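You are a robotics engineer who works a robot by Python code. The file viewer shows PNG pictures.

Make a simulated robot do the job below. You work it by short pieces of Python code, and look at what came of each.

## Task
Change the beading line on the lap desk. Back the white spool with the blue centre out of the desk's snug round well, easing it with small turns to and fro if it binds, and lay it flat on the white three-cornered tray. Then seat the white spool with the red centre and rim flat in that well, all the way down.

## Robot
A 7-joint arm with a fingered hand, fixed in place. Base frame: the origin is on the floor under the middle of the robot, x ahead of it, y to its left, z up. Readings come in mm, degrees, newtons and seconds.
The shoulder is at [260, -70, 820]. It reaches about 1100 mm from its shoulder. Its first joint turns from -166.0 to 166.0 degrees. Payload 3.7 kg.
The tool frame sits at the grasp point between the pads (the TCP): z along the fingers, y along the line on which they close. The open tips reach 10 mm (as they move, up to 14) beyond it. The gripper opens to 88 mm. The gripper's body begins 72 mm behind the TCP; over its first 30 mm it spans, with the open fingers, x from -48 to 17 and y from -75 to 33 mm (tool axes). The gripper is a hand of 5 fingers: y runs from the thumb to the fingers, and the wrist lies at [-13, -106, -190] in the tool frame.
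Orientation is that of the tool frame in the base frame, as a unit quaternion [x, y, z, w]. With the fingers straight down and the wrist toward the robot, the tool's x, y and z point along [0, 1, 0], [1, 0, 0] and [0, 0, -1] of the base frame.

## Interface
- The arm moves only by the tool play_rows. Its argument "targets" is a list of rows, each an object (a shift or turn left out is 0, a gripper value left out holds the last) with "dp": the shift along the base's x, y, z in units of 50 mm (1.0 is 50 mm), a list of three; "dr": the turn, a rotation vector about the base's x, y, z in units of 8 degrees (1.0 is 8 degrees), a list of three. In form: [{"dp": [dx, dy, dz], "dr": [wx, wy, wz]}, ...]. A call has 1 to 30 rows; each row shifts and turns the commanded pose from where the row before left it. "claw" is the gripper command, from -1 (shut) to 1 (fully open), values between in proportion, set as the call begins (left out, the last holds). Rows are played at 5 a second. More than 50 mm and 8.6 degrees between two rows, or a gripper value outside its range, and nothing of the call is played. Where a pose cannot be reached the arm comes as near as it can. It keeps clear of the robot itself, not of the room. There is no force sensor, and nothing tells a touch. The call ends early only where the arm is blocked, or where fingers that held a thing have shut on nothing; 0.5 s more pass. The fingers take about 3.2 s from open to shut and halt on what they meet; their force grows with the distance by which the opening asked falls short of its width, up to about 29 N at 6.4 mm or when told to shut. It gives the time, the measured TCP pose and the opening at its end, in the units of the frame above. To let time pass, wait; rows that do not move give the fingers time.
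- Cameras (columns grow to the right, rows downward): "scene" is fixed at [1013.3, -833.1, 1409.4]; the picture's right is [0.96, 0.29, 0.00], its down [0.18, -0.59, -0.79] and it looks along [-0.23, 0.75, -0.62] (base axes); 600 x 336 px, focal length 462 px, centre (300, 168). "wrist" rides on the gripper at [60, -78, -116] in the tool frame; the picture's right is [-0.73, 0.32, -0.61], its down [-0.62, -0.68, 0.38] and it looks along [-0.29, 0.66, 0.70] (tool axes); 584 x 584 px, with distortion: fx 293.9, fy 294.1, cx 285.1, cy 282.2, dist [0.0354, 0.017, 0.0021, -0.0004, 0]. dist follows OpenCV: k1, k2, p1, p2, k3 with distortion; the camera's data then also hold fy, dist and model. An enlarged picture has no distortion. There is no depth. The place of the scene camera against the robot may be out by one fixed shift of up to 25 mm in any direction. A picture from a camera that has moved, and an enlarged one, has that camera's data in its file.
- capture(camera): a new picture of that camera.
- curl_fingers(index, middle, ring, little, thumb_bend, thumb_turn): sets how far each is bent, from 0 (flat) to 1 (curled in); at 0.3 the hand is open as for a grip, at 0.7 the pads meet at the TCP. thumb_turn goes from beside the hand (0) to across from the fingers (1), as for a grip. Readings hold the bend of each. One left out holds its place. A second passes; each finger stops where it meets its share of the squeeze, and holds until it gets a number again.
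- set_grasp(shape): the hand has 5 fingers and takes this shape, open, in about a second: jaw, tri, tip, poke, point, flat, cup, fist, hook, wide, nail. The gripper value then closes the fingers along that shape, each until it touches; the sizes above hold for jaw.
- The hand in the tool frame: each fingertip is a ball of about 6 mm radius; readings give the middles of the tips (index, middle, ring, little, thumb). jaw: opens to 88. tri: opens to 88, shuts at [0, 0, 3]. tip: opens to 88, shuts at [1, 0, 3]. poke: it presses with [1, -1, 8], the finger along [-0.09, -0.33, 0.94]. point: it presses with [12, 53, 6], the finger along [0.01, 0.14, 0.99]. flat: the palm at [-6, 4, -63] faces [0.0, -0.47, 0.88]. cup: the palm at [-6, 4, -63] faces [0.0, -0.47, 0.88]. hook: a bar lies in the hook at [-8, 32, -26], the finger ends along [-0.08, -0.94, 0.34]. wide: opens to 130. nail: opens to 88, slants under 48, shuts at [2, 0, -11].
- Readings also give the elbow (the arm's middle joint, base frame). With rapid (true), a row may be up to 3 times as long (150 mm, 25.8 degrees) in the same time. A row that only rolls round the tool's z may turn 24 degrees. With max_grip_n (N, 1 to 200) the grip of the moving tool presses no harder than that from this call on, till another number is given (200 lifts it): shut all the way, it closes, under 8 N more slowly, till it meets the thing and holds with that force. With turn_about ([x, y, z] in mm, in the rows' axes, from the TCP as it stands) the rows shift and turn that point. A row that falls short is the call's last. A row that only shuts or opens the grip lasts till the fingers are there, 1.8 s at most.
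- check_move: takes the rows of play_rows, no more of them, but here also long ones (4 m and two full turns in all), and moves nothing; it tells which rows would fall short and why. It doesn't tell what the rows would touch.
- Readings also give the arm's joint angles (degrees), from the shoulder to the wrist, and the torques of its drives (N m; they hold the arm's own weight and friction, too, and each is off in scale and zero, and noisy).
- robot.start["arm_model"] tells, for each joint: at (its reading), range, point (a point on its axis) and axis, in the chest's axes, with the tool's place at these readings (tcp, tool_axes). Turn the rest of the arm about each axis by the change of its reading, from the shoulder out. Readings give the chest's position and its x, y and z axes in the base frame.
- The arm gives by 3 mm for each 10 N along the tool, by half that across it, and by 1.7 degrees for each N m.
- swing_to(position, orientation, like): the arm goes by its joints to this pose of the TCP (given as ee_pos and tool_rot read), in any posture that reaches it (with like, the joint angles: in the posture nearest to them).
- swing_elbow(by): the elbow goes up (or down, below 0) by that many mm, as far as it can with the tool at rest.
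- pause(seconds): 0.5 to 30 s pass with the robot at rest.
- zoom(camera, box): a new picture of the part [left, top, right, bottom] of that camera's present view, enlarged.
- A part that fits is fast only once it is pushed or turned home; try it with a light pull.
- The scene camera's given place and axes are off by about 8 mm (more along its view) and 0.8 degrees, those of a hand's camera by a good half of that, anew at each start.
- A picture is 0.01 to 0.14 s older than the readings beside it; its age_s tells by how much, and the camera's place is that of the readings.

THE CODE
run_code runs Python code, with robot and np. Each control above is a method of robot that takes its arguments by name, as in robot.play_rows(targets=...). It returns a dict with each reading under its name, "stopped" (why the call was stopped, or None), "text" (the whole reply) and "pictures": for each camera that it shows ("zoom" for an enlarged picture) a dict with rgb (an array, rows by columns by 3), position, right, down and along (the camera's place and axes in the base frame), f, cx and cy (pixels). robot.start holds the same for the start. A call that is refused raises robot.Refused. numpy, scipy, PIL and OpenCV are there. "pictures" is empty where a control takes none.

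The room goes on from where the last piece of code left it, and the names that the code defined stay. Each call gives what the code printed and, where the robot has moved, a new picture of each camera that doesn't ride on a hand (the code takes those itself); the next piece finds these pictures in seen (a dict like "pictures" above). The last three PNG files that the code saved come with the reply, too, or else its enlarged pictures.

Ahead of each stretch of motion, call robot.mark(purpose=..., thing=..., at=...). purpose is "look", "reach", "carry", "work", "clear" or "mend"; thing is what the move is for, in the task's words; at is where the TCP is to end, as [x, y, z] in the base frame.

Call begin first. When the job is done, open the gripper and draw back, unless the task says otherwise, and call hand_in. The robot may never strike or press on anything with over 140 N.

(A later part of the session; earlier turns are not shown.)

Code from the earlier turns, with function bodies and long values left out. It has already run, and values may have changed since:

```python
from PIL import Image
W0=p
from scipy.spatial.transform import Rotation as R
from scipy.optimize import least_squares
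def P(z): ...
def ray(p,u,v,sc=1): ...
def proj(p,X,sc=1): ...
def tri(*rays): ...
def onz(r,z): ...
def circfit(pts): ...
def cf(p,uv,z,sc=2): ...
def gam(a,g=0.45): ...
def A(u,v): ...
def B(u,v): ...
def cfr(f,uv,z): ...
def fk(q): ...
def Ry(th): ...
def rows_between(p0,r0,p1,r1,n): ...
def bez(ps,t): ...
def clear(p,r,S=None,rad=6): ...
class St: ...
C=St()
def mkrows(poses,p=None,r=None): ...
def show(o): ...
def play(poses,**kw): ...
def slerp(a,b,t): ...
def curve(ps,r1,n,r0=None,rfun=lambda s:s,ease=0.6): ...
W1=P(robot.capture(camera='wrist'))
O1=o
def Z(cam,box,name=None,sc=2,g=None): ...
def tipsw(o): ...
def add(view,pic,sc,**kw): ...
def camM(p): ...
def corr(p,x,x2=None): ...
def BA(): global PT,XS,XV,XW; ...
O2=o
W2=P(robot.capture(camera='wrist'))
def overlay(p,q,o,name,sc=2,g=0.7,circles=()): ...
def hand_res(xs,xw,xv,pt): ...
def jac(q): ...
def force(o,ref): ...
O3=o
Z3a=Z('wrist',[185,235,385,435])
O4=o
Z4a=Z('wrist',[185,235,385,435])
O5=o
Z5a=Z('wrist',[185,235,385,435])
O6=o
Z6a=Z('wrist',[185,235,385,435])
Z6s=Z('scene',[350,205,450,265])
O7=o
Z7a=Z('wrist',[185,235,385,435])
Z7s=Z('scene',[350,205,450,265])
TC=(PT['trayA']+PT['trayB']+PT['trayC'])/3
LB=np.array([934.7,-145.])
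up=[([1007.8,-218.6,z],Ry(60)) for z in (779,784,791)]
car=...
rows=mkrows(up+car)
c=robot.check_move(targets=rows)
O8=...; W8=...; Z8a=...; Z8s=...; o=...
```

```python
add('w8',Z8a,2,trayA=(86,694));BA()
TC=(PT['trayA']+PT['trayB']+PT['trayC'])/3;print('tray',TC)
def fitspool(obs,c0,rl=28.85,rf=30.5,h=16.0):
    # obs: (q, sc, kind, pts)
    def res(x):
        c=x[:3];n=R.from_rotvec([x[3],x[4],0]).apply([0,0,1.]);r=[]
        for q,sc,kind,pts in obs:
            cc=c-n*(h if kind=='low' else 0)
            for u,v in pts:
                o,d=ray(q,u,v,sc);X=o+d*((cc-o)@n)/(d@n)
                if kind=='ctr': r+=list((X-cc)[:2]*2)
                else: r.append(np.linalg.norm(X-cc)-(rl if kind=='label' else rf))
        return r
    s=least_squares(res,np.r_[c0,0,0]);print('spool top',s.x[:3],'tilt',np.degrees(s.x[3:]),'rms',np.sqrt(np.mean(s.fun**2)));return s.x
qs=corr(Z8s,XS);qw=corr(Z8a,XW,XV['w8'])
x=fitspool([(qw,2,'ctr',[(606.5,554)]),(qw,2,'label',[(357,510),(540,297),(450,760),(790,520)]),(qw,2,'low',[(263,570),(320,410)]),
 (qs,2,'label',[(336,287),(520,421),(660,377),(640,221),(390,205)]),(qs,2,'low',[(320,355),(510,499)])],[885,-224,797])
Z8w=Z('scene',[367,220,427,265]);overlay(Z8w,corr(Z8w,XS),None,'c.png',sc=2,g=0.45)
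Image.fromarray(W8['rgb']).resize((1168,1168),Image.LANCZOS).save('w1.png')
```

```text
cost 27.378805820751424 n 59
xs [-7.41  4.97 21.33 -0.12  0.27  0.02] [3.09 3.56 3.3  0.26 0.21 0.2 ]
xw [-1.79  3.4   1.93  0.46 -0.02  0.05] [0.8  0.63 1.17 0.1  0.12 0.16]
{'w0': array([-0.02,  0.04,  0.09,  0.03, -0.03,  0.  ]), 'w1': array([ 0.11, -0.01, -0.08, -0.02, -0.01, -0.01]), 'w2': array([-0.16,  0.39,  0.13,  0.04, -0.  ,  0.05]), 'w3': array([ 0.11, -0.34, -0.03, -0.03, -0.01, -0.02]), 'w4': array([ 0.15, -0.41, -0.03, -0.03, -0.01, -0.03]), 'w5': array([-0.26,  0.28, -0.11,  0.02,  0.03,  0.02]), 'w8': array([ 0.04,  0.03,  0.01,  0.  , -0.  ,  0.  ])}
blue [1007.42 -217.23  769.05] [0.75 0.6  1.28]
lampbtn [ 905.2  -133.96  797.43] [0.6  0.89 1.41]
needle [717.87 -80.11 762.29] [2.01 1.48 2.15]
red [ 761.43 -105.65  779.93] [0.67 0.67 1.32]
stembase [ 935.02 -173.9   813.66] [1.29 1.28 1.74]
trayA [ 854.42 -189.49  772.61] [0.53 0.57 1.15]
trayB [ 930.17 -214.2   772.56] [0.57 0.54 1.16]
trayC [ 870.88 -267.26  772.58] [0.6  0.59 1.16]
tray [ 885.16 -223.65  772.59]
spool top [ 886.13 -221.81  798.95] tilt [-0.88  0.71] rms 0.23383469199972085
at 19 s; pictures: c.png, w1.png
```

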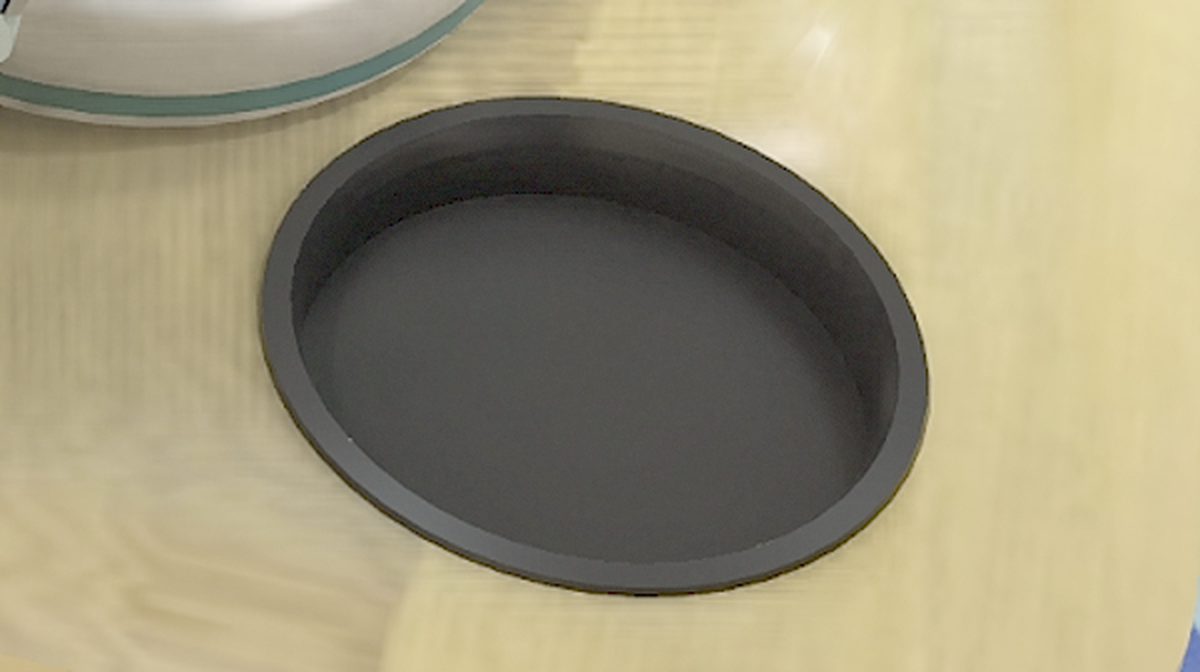

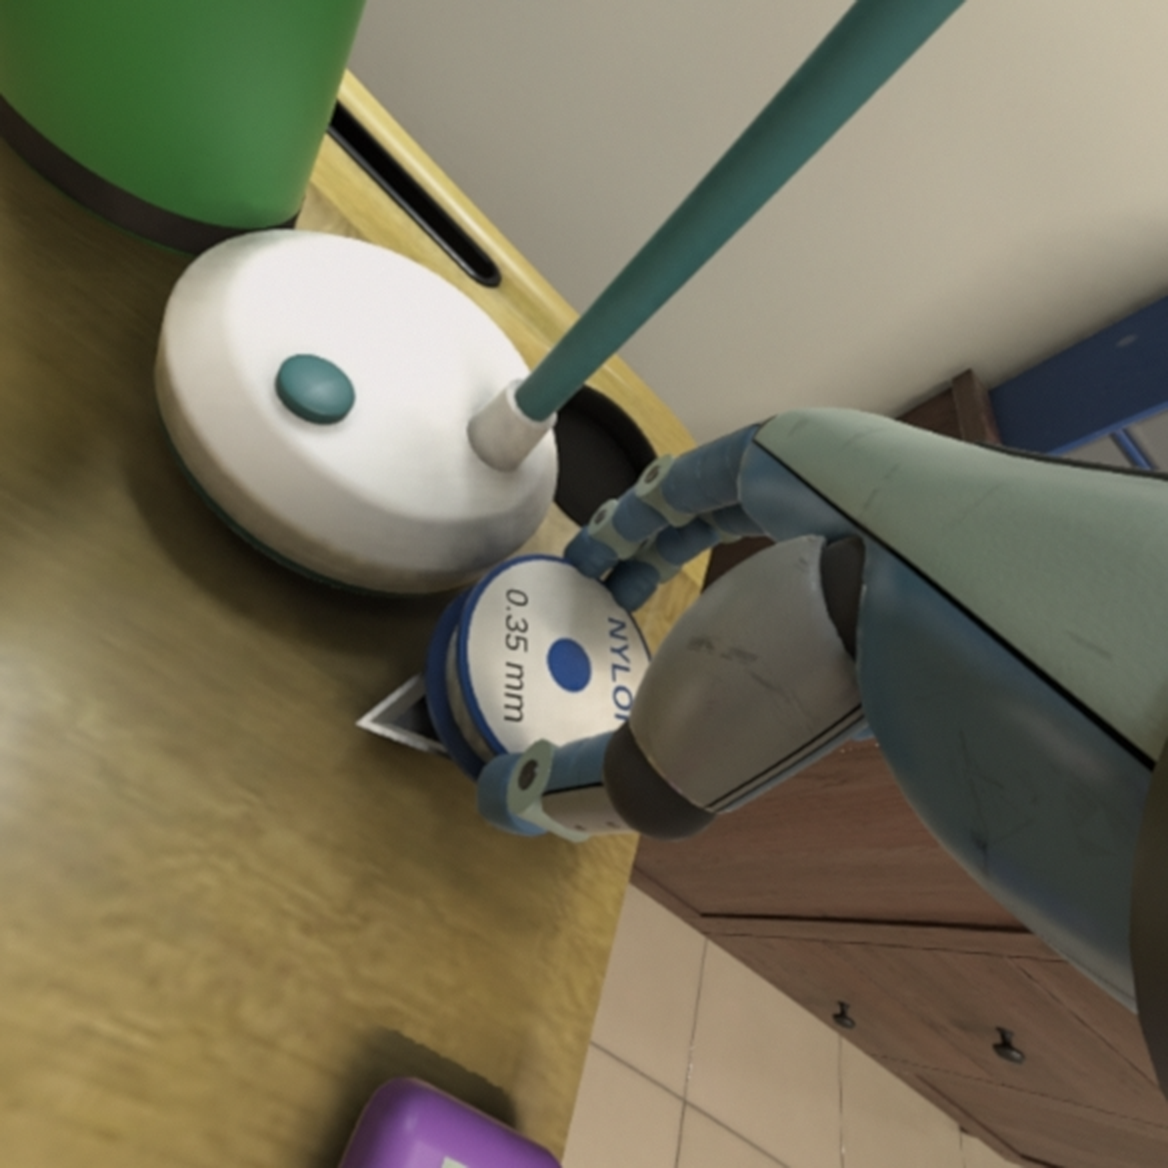

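```python
o=play([([883.6,-226,797],Ry(0))]+[([883.2,-226.7,z],Ry(0)) for z in (794,792,790.6)]);O9=o
print(force(o,O8))
Z9a=Z('wrist',[160,220,400,460]);overlay(Z9a,corr(Z9a,XW),None,'a.png')
Z9s=Z('scene',[290,190,390,250]);overlay(Z9s,corr(Z9s,XS),None,'c.png',sc=2,g=1,circles=[(TC,30.5)])
```

```text
t 19.6 stopped None pos [883.1, -226.4, 791.3] cmd [ 883.2 -226.7  790.6] rot err [ 0.08 -0.08 -0.08] w 44.3
  tips [[7.8, 33.7, 3.0], [-8.3, 34.2, 2.8], [-22.4, -4.1, -55.6], [-31.3, -4.6, -59.8], [1.4, -33.4, 2.8]] bend [0.45, 0.45, 1.0, 1.0, 0.55, 0.99]
  q [26.3, 22.3, 10.2, 111.4, 32.3, 13.1, -47.3] tau [0.61, -21.89, 1.65, -7.34, 0.41, -0.17, 0.21] elbow [454.5, -158.4, 1238.0]
[-0.08 -0.46  0.79]
at 20 s; pictures: scene, a.png, c.png
```

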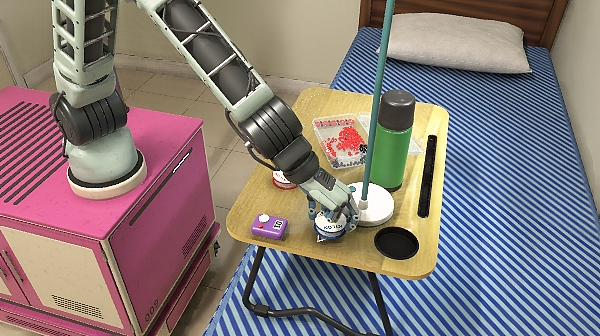

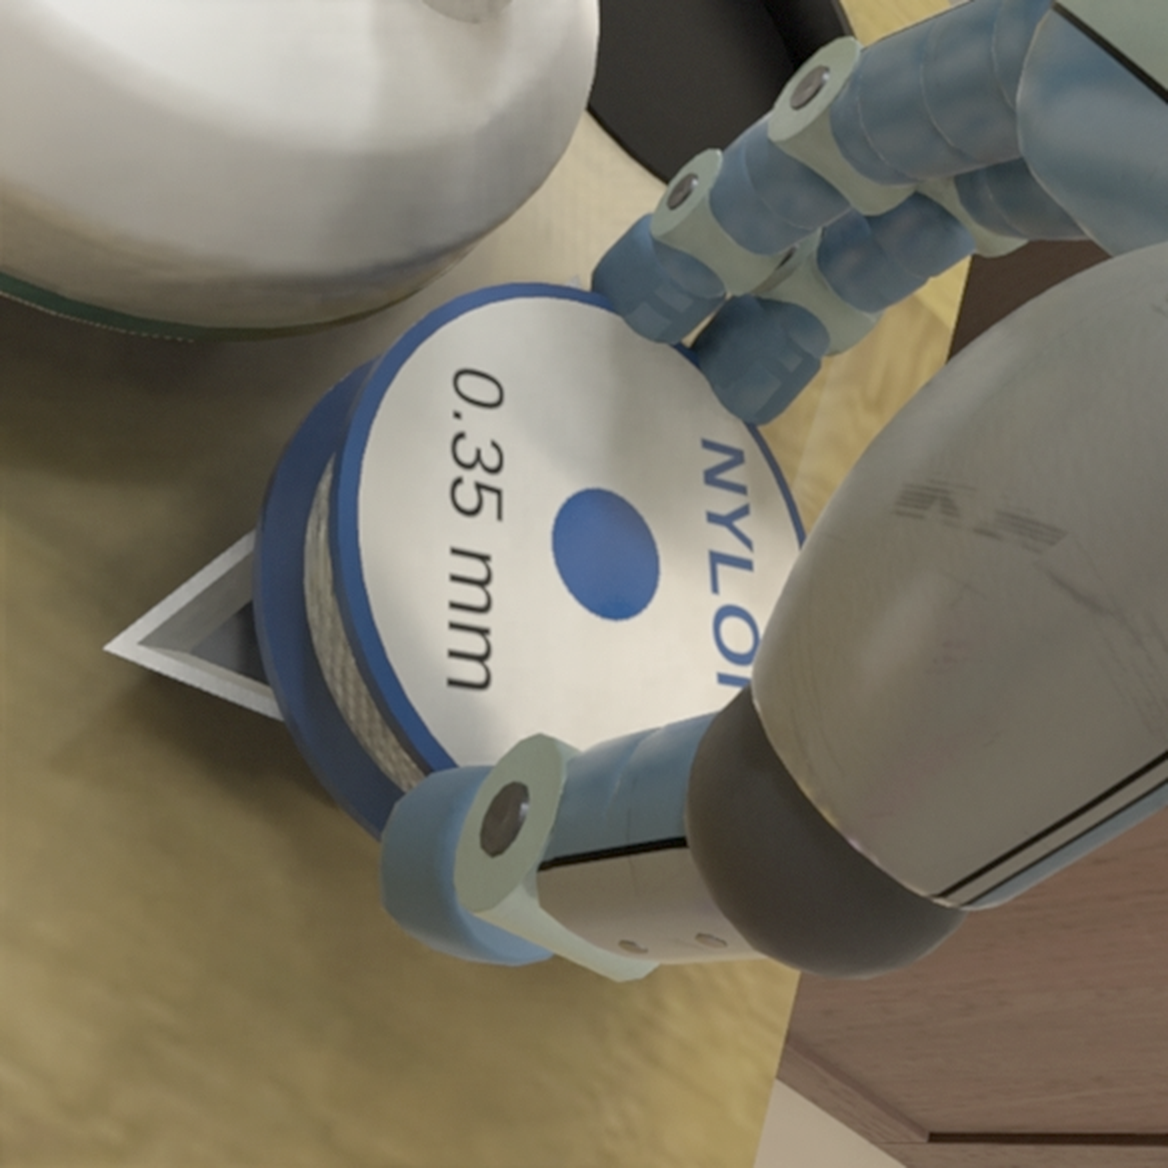

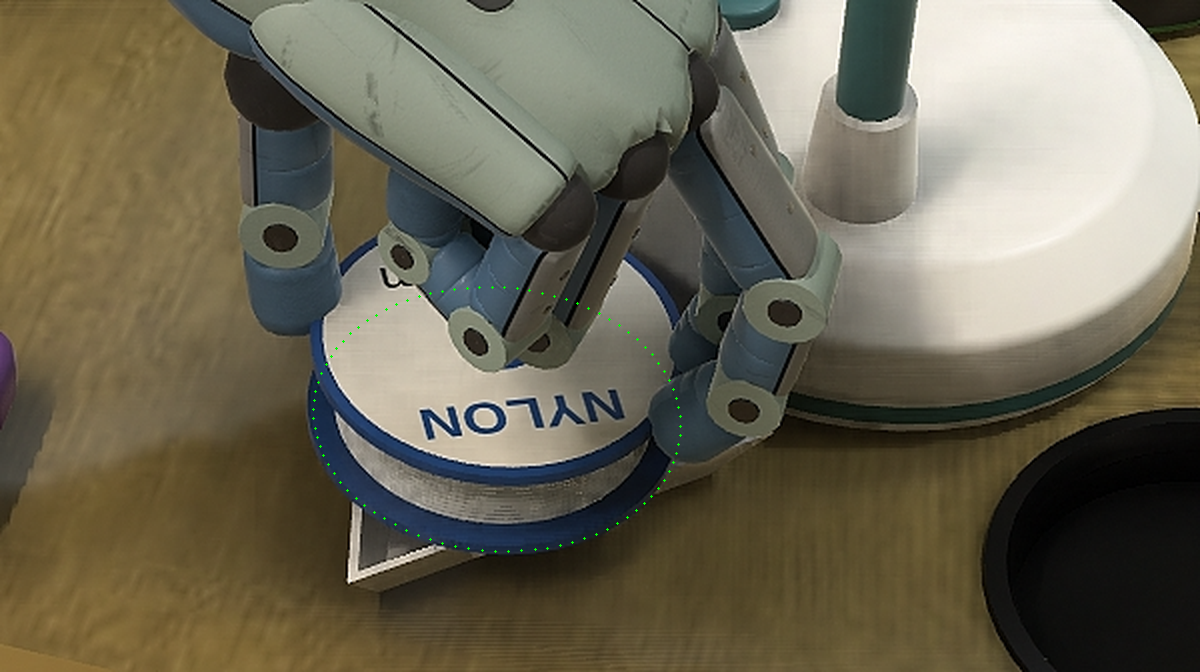

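```python
RED=PT['red'].copy()
up=[([883.2,-226.7,z],Ry(0)) for z in (794,801)]
go=curve([[883.2,-226.7,801],[880,-226,845],[790,-170,845],[RED[0],RED[1]-4,840],[RED[0]-0.3,RED[1]-1.2,800]],Ry(30),11,r0=Ry(0),ease=0.4)
print(np.min([clear(p,r) for p,r in go],0))
c=robot.check_move(targets=mkrows(up+go));print(c['text'])
robot.mark(purpose='clear',thing='white spool with the blue centre',at=[883,-227,801])
o=play([(C.p,C.r)],claw=0.7)
Z10s=Z('scene',[290,190,390,250]);overlay(Z10s,corr(Z10s,XS),None,'b.png',sc=2,g=1)
if c['text'].startswith('every') and o['gripper_width']>68:
    robot.mark(purpose='reach',thing='white spool with the red centre and rim',at=[float(RED[0]),float(RED[1]),781])
    o=play(up+go);O11=o
    Z11a=Z('wrist',[160,235,380,455]);overlay(Z11a,corr(Z11a,XW),None,'a.png',circles=[(RED,30.5)])
    Z11s=Z('scene',[240,140,380,250]);overlay(Z11s,corr(Z11s,XS),None,'c.png',sc=2,g=1)
```

```text
[ 13.44  98.99 108.13]
every row is in reach
fingertips at the last pose, as now bent (base frame): [[787.0, -82.0, 797.0], [795.0, -96.0, 797.0], [768.0, -127.0, 855.0], [773.0, -135.0, 860.0], [732.0, -122.0, 798.0]]
t 21.1 stopped None pos [882.1, -225.9, 791.1] cmd [ 883.2 -226.7  790.6] rot err [ 0.08 -0.08 -0.08] w 74.3
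  tips [[7.1, 44.0, 3.8], [-7.7, 44.0, 3.5], [-20.9, -6.0, -49.2], [-30.1, -7.5, -53.0], [-0.1, -45.5, 1.7]] bend [0.36, 0.36, 0.97, 0.97, 0.37, 0.98]
  q [26.4, 22.3, 10.2, 111.4, 32.4, 13.1, -47.4] tau [0.6, -21.93, 1.35, -7.52, 0.27, -0.2, 0.19] elbow [454.5, -158.4, 1238.0]
t 24.7 stopped None pos [763.1, -106.9, 801.4] cmd [ 761.13 -106.85  800.  ] rot err [ 0.11  0.2  -0.16] w 74.2
  tips [[7.1, 44.0, 3.8], [-7.7, 44.0, 3.5], [-21.2, -6.4, -47.2], [-30.9, -7.0, -52.2], [-0.1, -45.5, 1.7]] bend [0.36, 0.36, 0.95, 0.96, 0.37, 0.98]
  q [42.1, 11.4, 31.5, 128.4, 54.7, 22.4, -90.4] tau [0.52, -14.49, 2.03, -7.1, 0.6, 0.05, 0.18] elbow [371.0, -140.0, 1270.5]
at 25 s; pictures: scene, b.png, a.png, c.png
```

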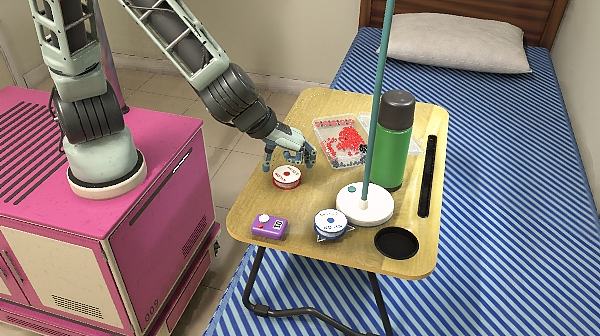

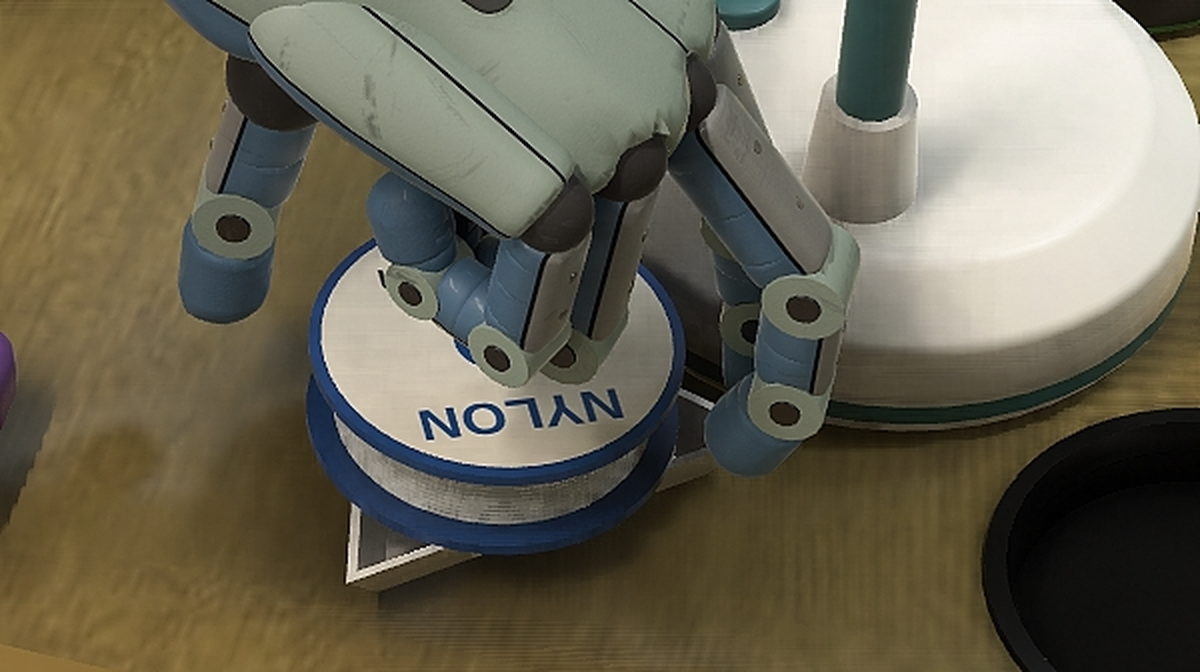

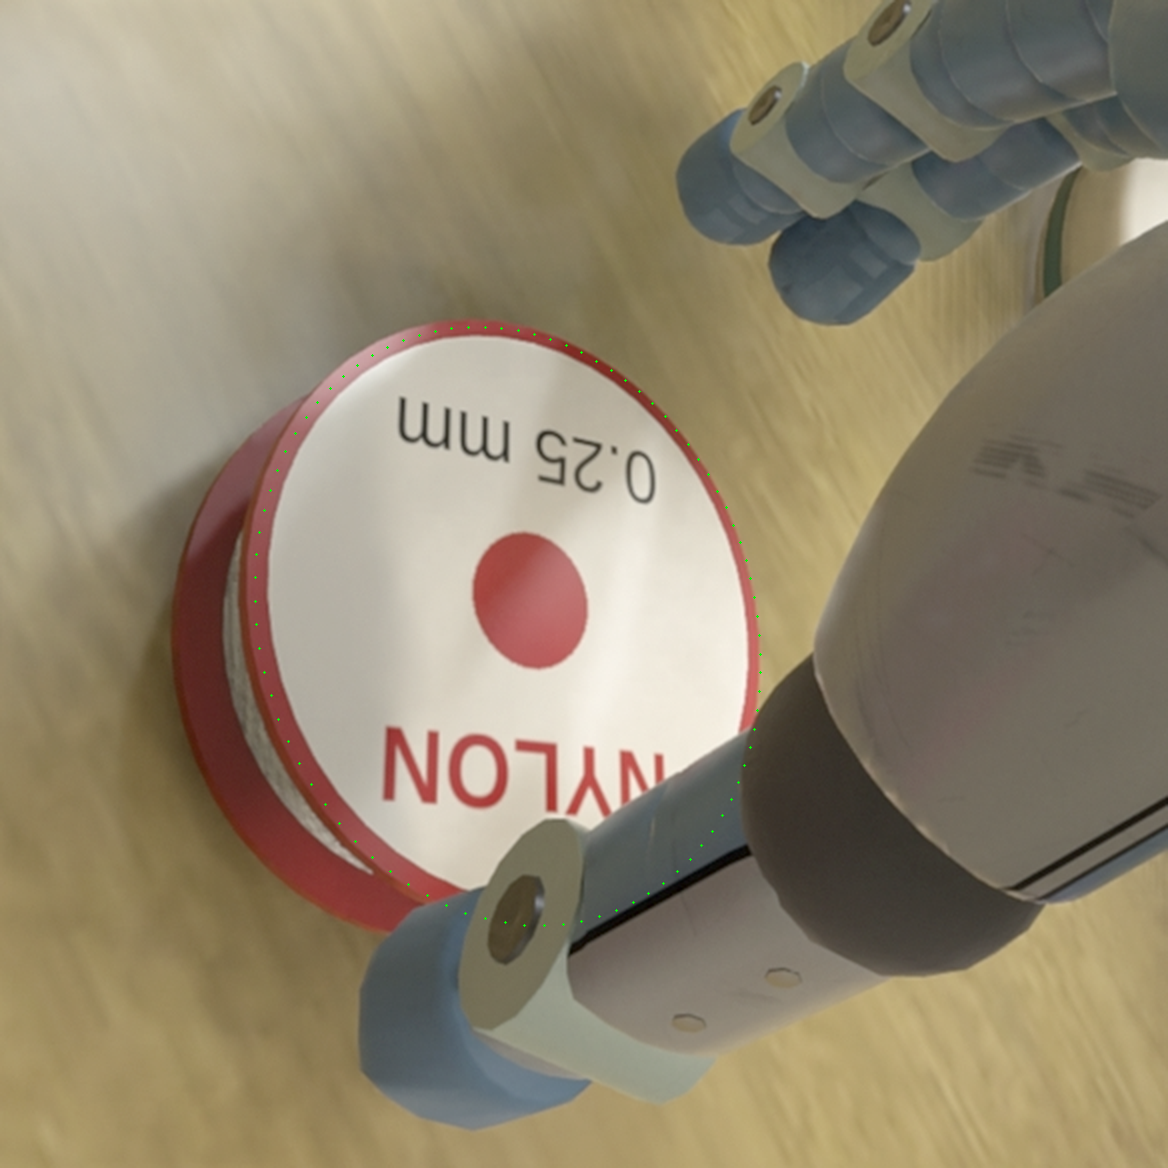

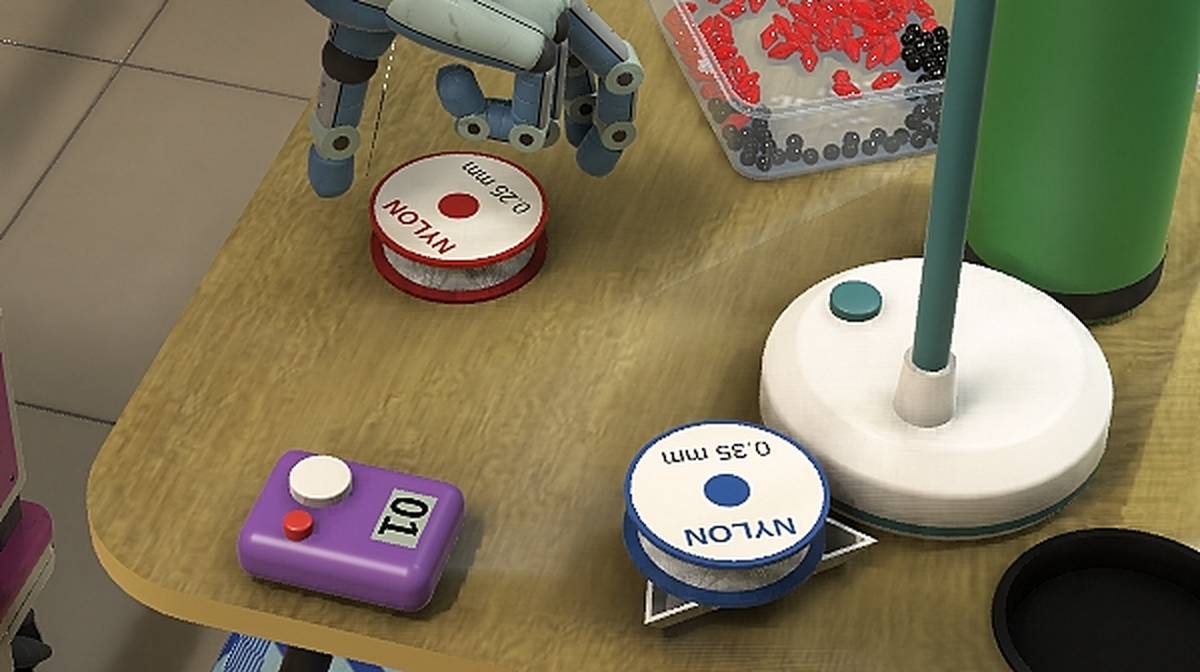

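```python
add('w11',Z11a,2,red=(531,600));BA();RED=PT['red'].copy()
g=np.array([RED[0]-0.8,RED[1]-2.4,RED[2]+0.7]);print(g)
o=play([([g[0],g[1],z],Ry(30)) for z in (795,788,783,g[2])]);O12=o
o=play([(C.p,C.r)],claw=-1);O13=o
print(force(o,O12))
Z13a=Z('wrist',[185,235,385,435]);overlay(Z13a,corr(Z13a,XW),None,'a.png')
Z13s=Z('scene',[240,145,340,205]);overlay(Z13s,corr(Z13s,XS),None,'c.png',sc=2,g=1)
```

```text
cost 27.975774462701104 n 61
xs [-7.54  4.93 21.03 -0.12  0.28  0.04] [3.08 3.42 3.14 0.25 0.21 0.19]
xw [-1.71  3.43  1.81  0.45 -0.03  0.07] [0.78 0.62 1.16 0.1  0.11 0.11]
{'w0': array([-0.07,  0.06,  0.1 ,  0.03, -0.03,  0.01]), 'w1': array([ 0.11,  0.01, -0.1 , -0.02, -0.01, -0.01]), 'w11': array([ 0.02, -0.17,  0.03, -0.02, -0.  , -0.01]), 'w2': array([-0.14,  0.41,  0.12,  0.05, -0.  ,  0.05]), 'w3': array([ 0.1 , -0.32, -0.03, -0.03, -0.01, -0.02]), 'w4': array([ 0.14, -0.4 , -0.03, -0.03, -0.01, -0.03]), 'w5': array([-0.27,  0.29, -0.11,  0.02,  0.03,  0.03]), 'w8': array([ 0.08,  0.08,  0.01,  0.01, -0.01,  0.  ])}
blue [1007.53 -217.26  768.96] [0.66 0.58 1.21]
lampbtn [ 905.22 -133.93  797.45] [0.59 0.89 1.37]
needle [717.88 -80.   762.27] [1.99 1.45 2.08]
red [ 761.43 -105.43  779.82] [0.63 0.59 1.2 ]
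stembase [ 935.11 -173.86  813.6 ] [1.29 1.27 1.71]
trayA [ 854.43 -189.47  772.57] [0.53 0.56 1.11]
trayB [ 930.2  -214.21  772.53] [0.57 0.54 1.12]
trayC [ 870.88 -267.27  772.54] [0.59 0.58 1.11]
[ 760.63 -107.83  780.52]
t 25.8 stopped None pos [760.3, -109.5, 781.9] cmd [ 760.63 -107.83  780.52] rot err [ 0.11  0.2  -0.16] w 74.2
  tips [[7.1, 44.0, 3.8], [-7.7, 44.0, 3.5], [-21.2, -6.4, -47.2], [-30.9, -7.0, -52.2], [-0.1, -45.5, 1.7]] bend [0.36, 0.36, 0.95, 0.96, 0.37, 0.98]
  q [43.5, 13.6, 33.0, 129.6, 58.6, 19.8, -95.6] tau [0.57, -14.82, 2.3, -6.76, 0.48, 0.13, 0.19] elbow [380.0, -155.3, 1264.6]
t 27.3 stopped None pos [761.0, -108.3, 783.4] cmd [ 760.63 -107.83  780.52] rot err [ 0.02  0.26 -0.1 ] w 46.6
  tips [[6.2, 35.5, 2.0], [-8.2, 33.2, 2.5], [-20.1, -6.1, -49.9], [-29.8, -7.6, -55.2], [-0.2, -30.6, 2.7]] bend [0.44, 0.45, 0.98, 0.99, 0.57, 1.0]
  q [43.1, 13.4, 32.7, 129.3, 57.8, 20.1, -94.6] tau [0.12, -10.47, 0.96, -2.8, -0.02, -0.18, -0.18] elbow [377.3, -150.8, 1265.0]
[-0.32  0.5  11.51]
at 27 s; pictures: scene, a.png, c.png
```

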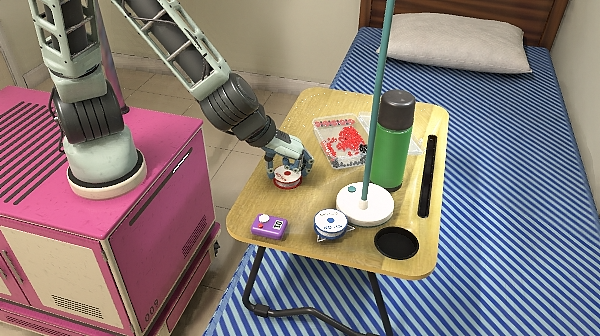

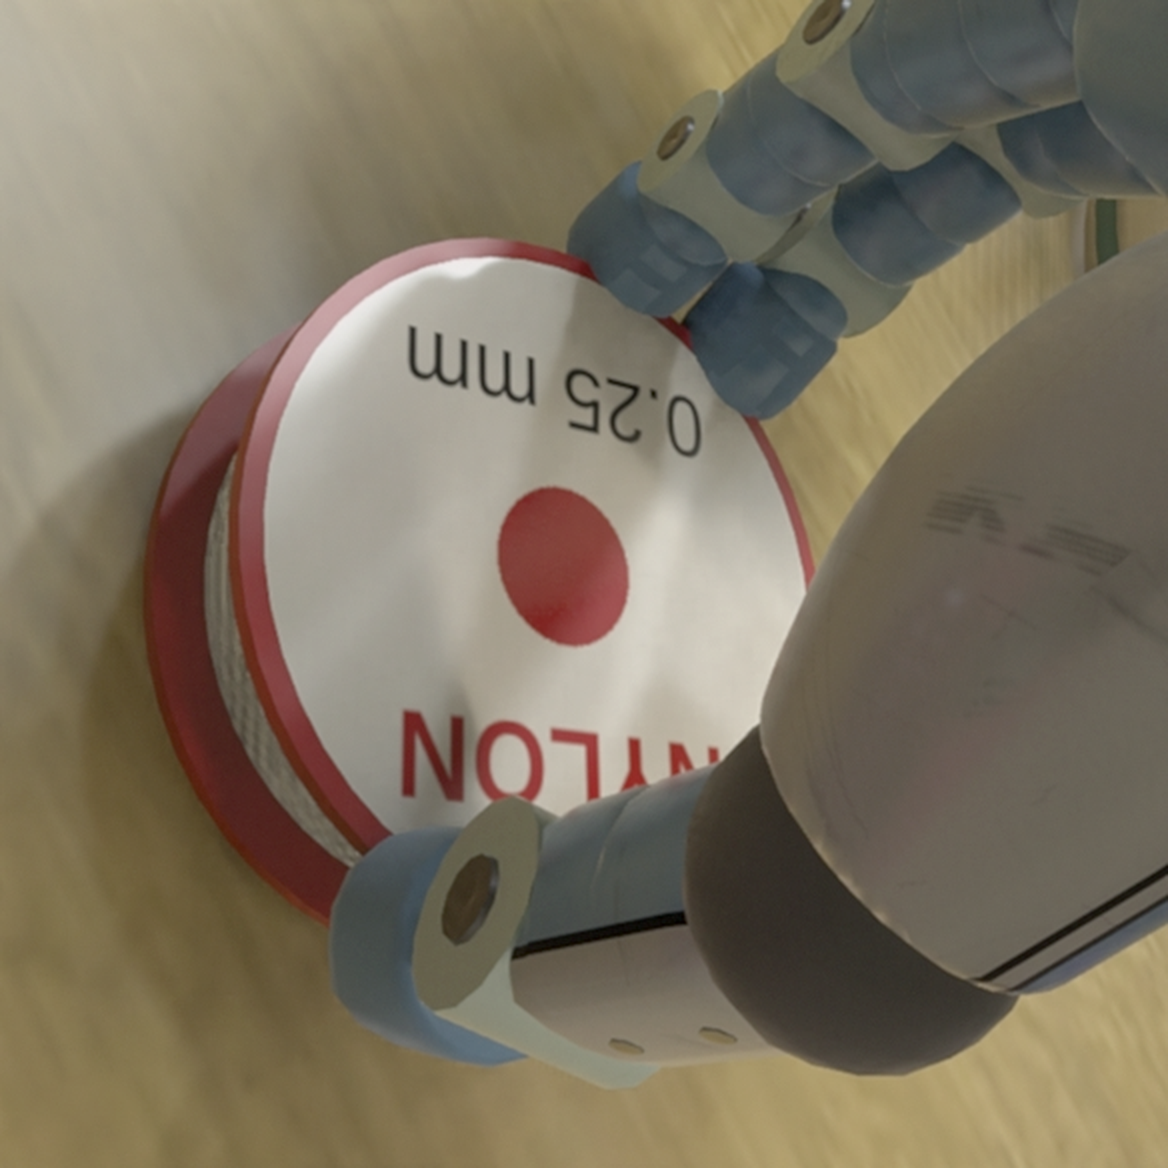

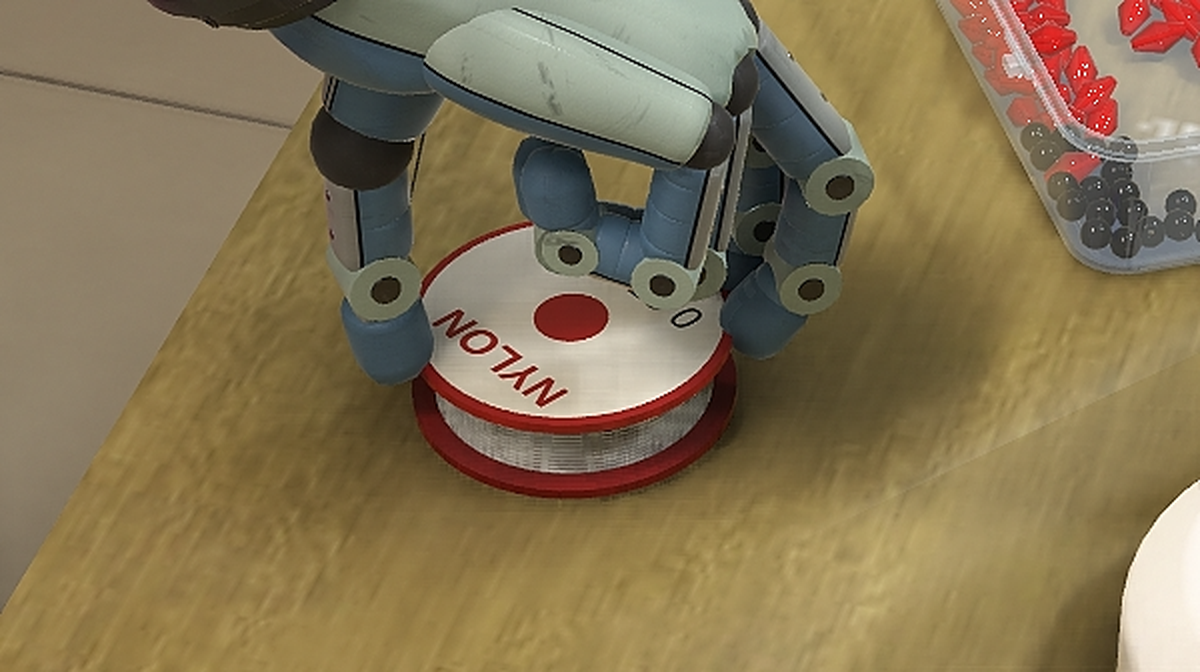

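```python
WELL=PT['blue'].copy()
robot.mark(purpose='carry',thing='white spool with the red centre and rim to the well',at=[float(WELL[0]),float(WELL[1]),771])
o=play([([g[0],g[1],z],Ry(30)) for z in (782,784,786.5,789)],max_grip_n=14);O14=o
print(force(o,O12))
Z14a=Z('wrist',[185,235,385,435]);overlay(Z14a,corr(Z14a,XW),None,'a.png')
Z14s=Z('scene',[240,145,340,205]);overlay(Z14s,corr(Z14s,XS),None,'c.png',sc=2,g=1)
```

```text
t 28.8 stopped stopped in row 4: the held thing left the tool; the commanded pose is now the measured one pos [761.4, -107.0, 788.3] cmd [ 760.63 -107.83  789.  ] rot err [ 0.11  0.2  -0.16] w 16.3
  tips [[7.4, 15.5, 2.6], [-6.5, 15.6, 3.2], [-20.4, -6.1, -48.3], [-30.3, -7.2, -53.2], [-0.2, -11.2, 2.0]] bend [0.61, 0.62, 0.96, 0.97, 0.65, 1.0]
  q [42.9, 12.6, 32.3, 129.1, 57.0, 20.9, -93.4] tau [-0.06, -14.63, 1.57, -7.13, 0.36, 0.18, 0.25] elbow [374.7, -147.0, 1267.5]
time: 28.8
ee_pos: [761.4, -107.0, 788.3]
tool_rot: [0.501, 0.865, 0.0, -0.002]
gripper_width: 16.3
shape: tri
bend: [0.61, 0.62, 0.96, 0.97, 0.65, 1.0]
fingertips: [[7.4, 15.5, 2.6], [-6.5, 15.6, 3.2], [-20.4, -6.1, -48.3], [-30.3, -7.2, -53.2], [-0.2, -11.2, 2.0]]
joint angles: [42.9, 12.6, 32.3, 129.1, 57.0, 20.9, -93.4]
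joint torques: [-0.06, -14.63, 1.57, -7.13, 0.36, 0.18, 0.25]
elbow: [374.7, -147.0, 1267.5]
joints allow a turn about the tool's z of: [30.0, -200.0]
chest position: [260.7, -1.4, 819.7]
chest axes: [[1.0, 0.0, -0.001], [0.0, 1.0, 0.0005], [0.001, -0.0005, 1.0]]
stopped in row 4: the held thing left the tool; the commanded pose is now the measured one
[ 0.    0.4  -0.37]
at 29 s; pictures: scene, a.png, c.png
```

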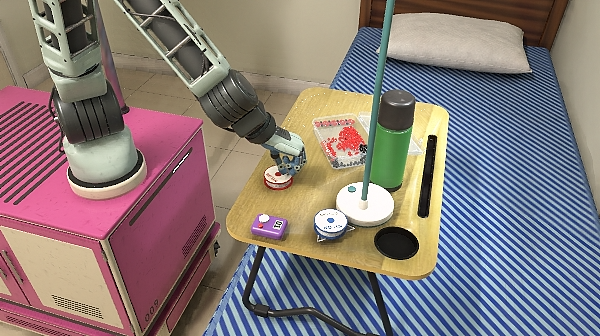

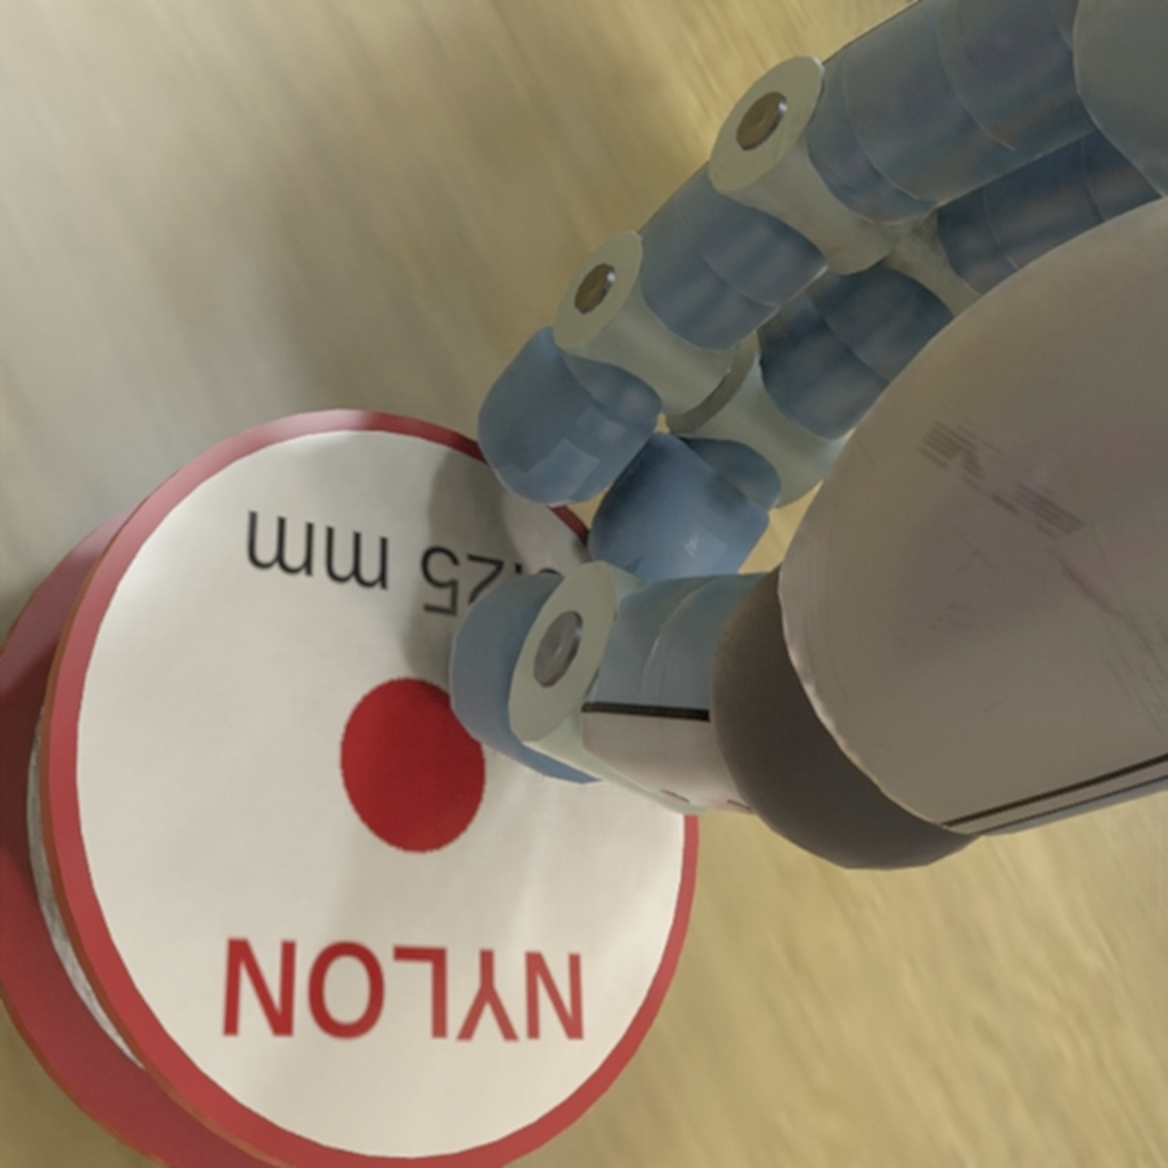

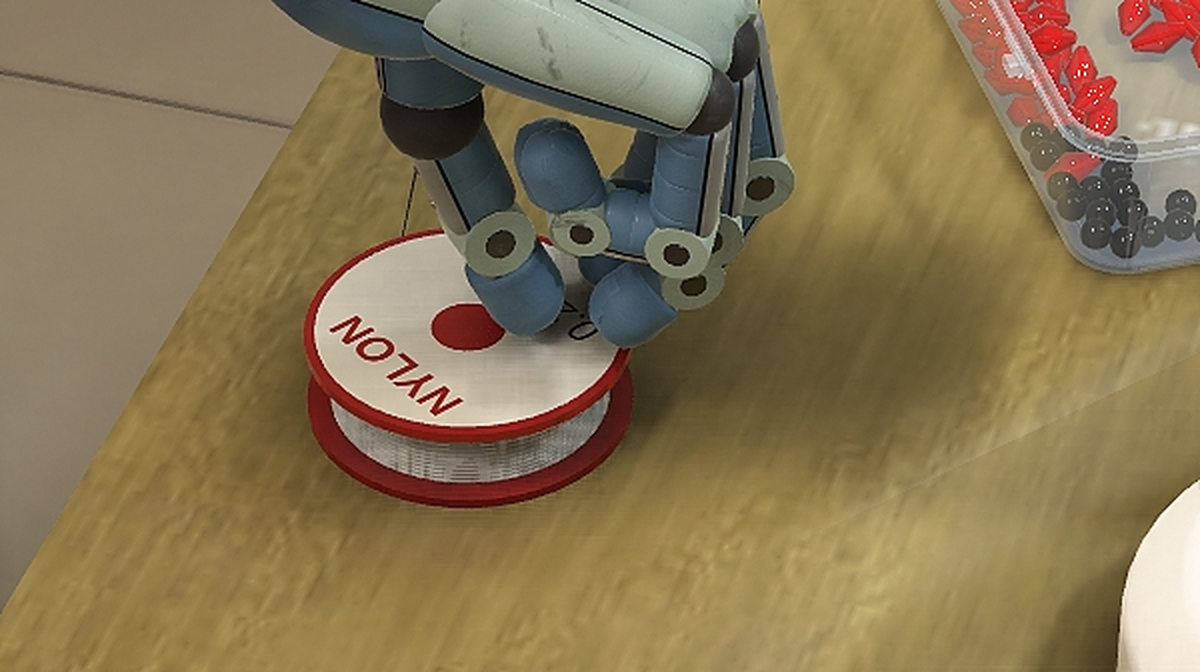

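```python
C.p=np.array(O14['ee_pos'],float);C.r=Ry(30)
qs=corr(Z14s,XS);qw=corr(Z14a,XW)
print(tri(ray(qs,468,327,2),ray(qw,413,764,2)), onz(ray(qs,468,327,2),RED[2]), onz(ray(corr(Z13s,XS),571,317,2),RED[2]))
# camera in tool frame
r0=R.from_quat(robot.start['tool_rot'])
Ms=[];ps=[]
for p,oo in ((W0,robot.start),(W1,O1),(W2,O2),(Z3a,O3),(Z4a,O4),(Z5a,O5),(Z6a,O6),(Z7a,O7),(Z8a,O8),(Z9a,O9),(Z11a,O11),(Z13a,O13),(Z14a,O14)):
    rr=R.from_quat(oo['tool_rot']).inv();Ms.append(rr.as_matrix()@camM(p));ps.append(rr.apply(p['position']-np.array(oo['ee_pos'])))
MT=R.from_matrix(np.array(Ms)).mean().as_matrix();PTc=np.mean(ps,0);print(PTc,np.std(ps,0))
def intool(p):
    q=dict(p);q['position']=PTc;q['right'],q['down'],q['along']=MT.T;return corr(q,XW)
from scipy.ndimage import map_coordinates, gaussian_filter
def labelfit(p,ctr,angs,rl=29.0):
    q=intool(p);a=gaussian_filter(p['rgb'].astype(float).min(2),0.7);c=(np.array(ctr)+.5)/2-.5;pts=[]
    for an in angs:
        d=np.array([np.cos(np.radians(an)),np.sin(np.radians(an))]);rs=np.arange(95,215,.25)
        v=map_coordinates(a,[c[1]+rs*d[1],c[0]+rs*d[0]],order=1);g_=np.gradient(v)
        X=np.array([onz(ray(q,*(c+r*d)),2.) for r in rs[::8]]);rad=np.interp(rs,rs[::8],np.linalg.norm(X-onz(ray(q,*c),2.),axis=1))
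        g_[(rad<27)|(rad>30)]=0;pts.append(c+rs[g_.argmin()]*d)
    def res(x):
        return [np.linalg.norm(onz(ray(q,*u),x[2])-x)-rl for u in pts]+list((onz(ray(q,*c),x[2])-x)[:2]*2)
    s=least_squares(res,[0,0,2.],loss='soft_l1',f_scale=.1);return s.x,np.median(abs(s.fun))
AN=list(range(135,268,5))+[-28,-22,-15,-10]
for n,p,c in (('blue before',Z5a,(580,595)),('blue shut',Z6a,(590,575)),('blue lifted',Z7a,(588.5,577.5)),('red shut',Z13a,(564,566))):
    print(n,labelfit(p,c,AN))
Zn=Z('scene',[240,130,320,200],'c.png',sc=2)
```

```text
(array([ 743.98, -112.8 ,  780.15]), [array([-0.3, -0.2, -0.2]), array([0.3, 0.2, 0.2])]) [ 744.07 -112.    779.82] [ 761.69 -103.57  779.82]
[  60.61  -77.93 -116.02] [1.07 0.68 0.7 ]
blue before (array([0.21, 0.63, 1.27]), np.float64(0.027890717695928657))
blue shut (array([0.29, 2.5 , 0.7 ]), np.float64(0.02560695985130579))
blue lifted (array([0.36, 2.11, 0.58]), np.float64(0.0266600867481408))
red shut (array([2.79, 0.94, 0.03]), np.float64(0.06502409299796952))
at 29 s; pictures: c.png
```

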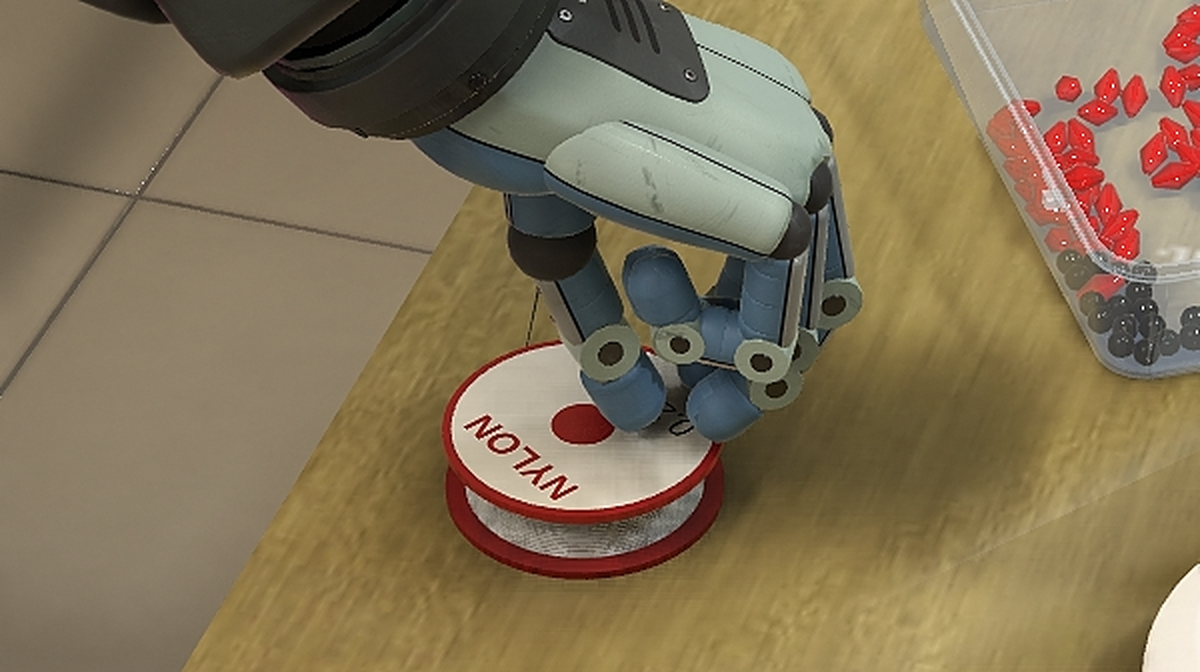

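```python
RED=np.array([744.0,-112.5,779.9])
g=np.array([742.9,-113.5,777.8])
robot.mark(purpose='mend',thing='grip the white spool with the red centre and rim anew, deeper',at=g.tolist())
pth=curve([C.p,[C.p[0],C.p[1],806],[g[0],g[1],806],[g[0],g[1],795]],Ry(30),10,ease=-0.0)
pth[0]=(np.array([C.p[0],C.p[1],794.]),Ry(30))
o=play(pth,claw=0.72,max_grip_n=200);O15=o
if o['gripper_width']>70:
    o=play([([g[0],g[1],z],Ry(30)) for z in (789,783.5,779.5,g[2])]);O16=o
    print(force(o,O15))
Z16a=Z('wrist',[185,235,385,435]);overlay(Z16a,corr(Z16a,XW),None,'a.png',circles=[(RED,30.5)])
Z16s=Z('scene',[235,145,335,205]);overlay(Z16s,corr(Z16s,XS),None,'c.png',sc=2,g=1)
```

```text
t 31.7 stopped None pos [742.0, -114.2, 796.3] cmd [ 742.9 -113.5  795. ] rot err [ 0.11  0.2  -0.16] w 77.8
  tips [[8.3, 44.6, 4.0], [-6.4, 43.5, 3.2], [-20.5, -6.3, -46.6], [-30.6, -7.0, -52.4], [-0.2, -44.7, 2.7]] bend [0.35, 0.35, 0.95, 0.96, 0.34, 0.98]
  q [44.6, 10.0, 32.0, 131.0, 58.5, 23.1, -95.5] tau [0.42, -13.3, 1.45, -7.03, 0.38, 0.17, 0.25] elbow [356.7, -136.7, 1273.9]
t 32.9 stopped None pos [742.6, -114.9, 778.9] cmd [ 742.9 -113.5  777.8] rot err [ 0.11  0.2  -0.16] w 77.8
  tips [[8.3, 44.6, 4.0], [-6.4, 43.5, 3.2], [-20.5, -6.3, -46.6], [-30.6, -7.0, -52.4], [-0.2, -44.7, 2.7]] bend [0.35, 0.35, 0.95, 0.96, 0.34, 0.98]
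  q [45.4, 12.0, 33.1, 132.0, 62.1, 20.9, -100.1] tau [0.63, -13.81, 2.08, -6.47, 0.51, 0.16, 0.15] elbow [369.2, -145.4, 1269.7]
[ 0.59 -0.44  0.03]
at 33 s; pictures: scene, a.png, c.png
```

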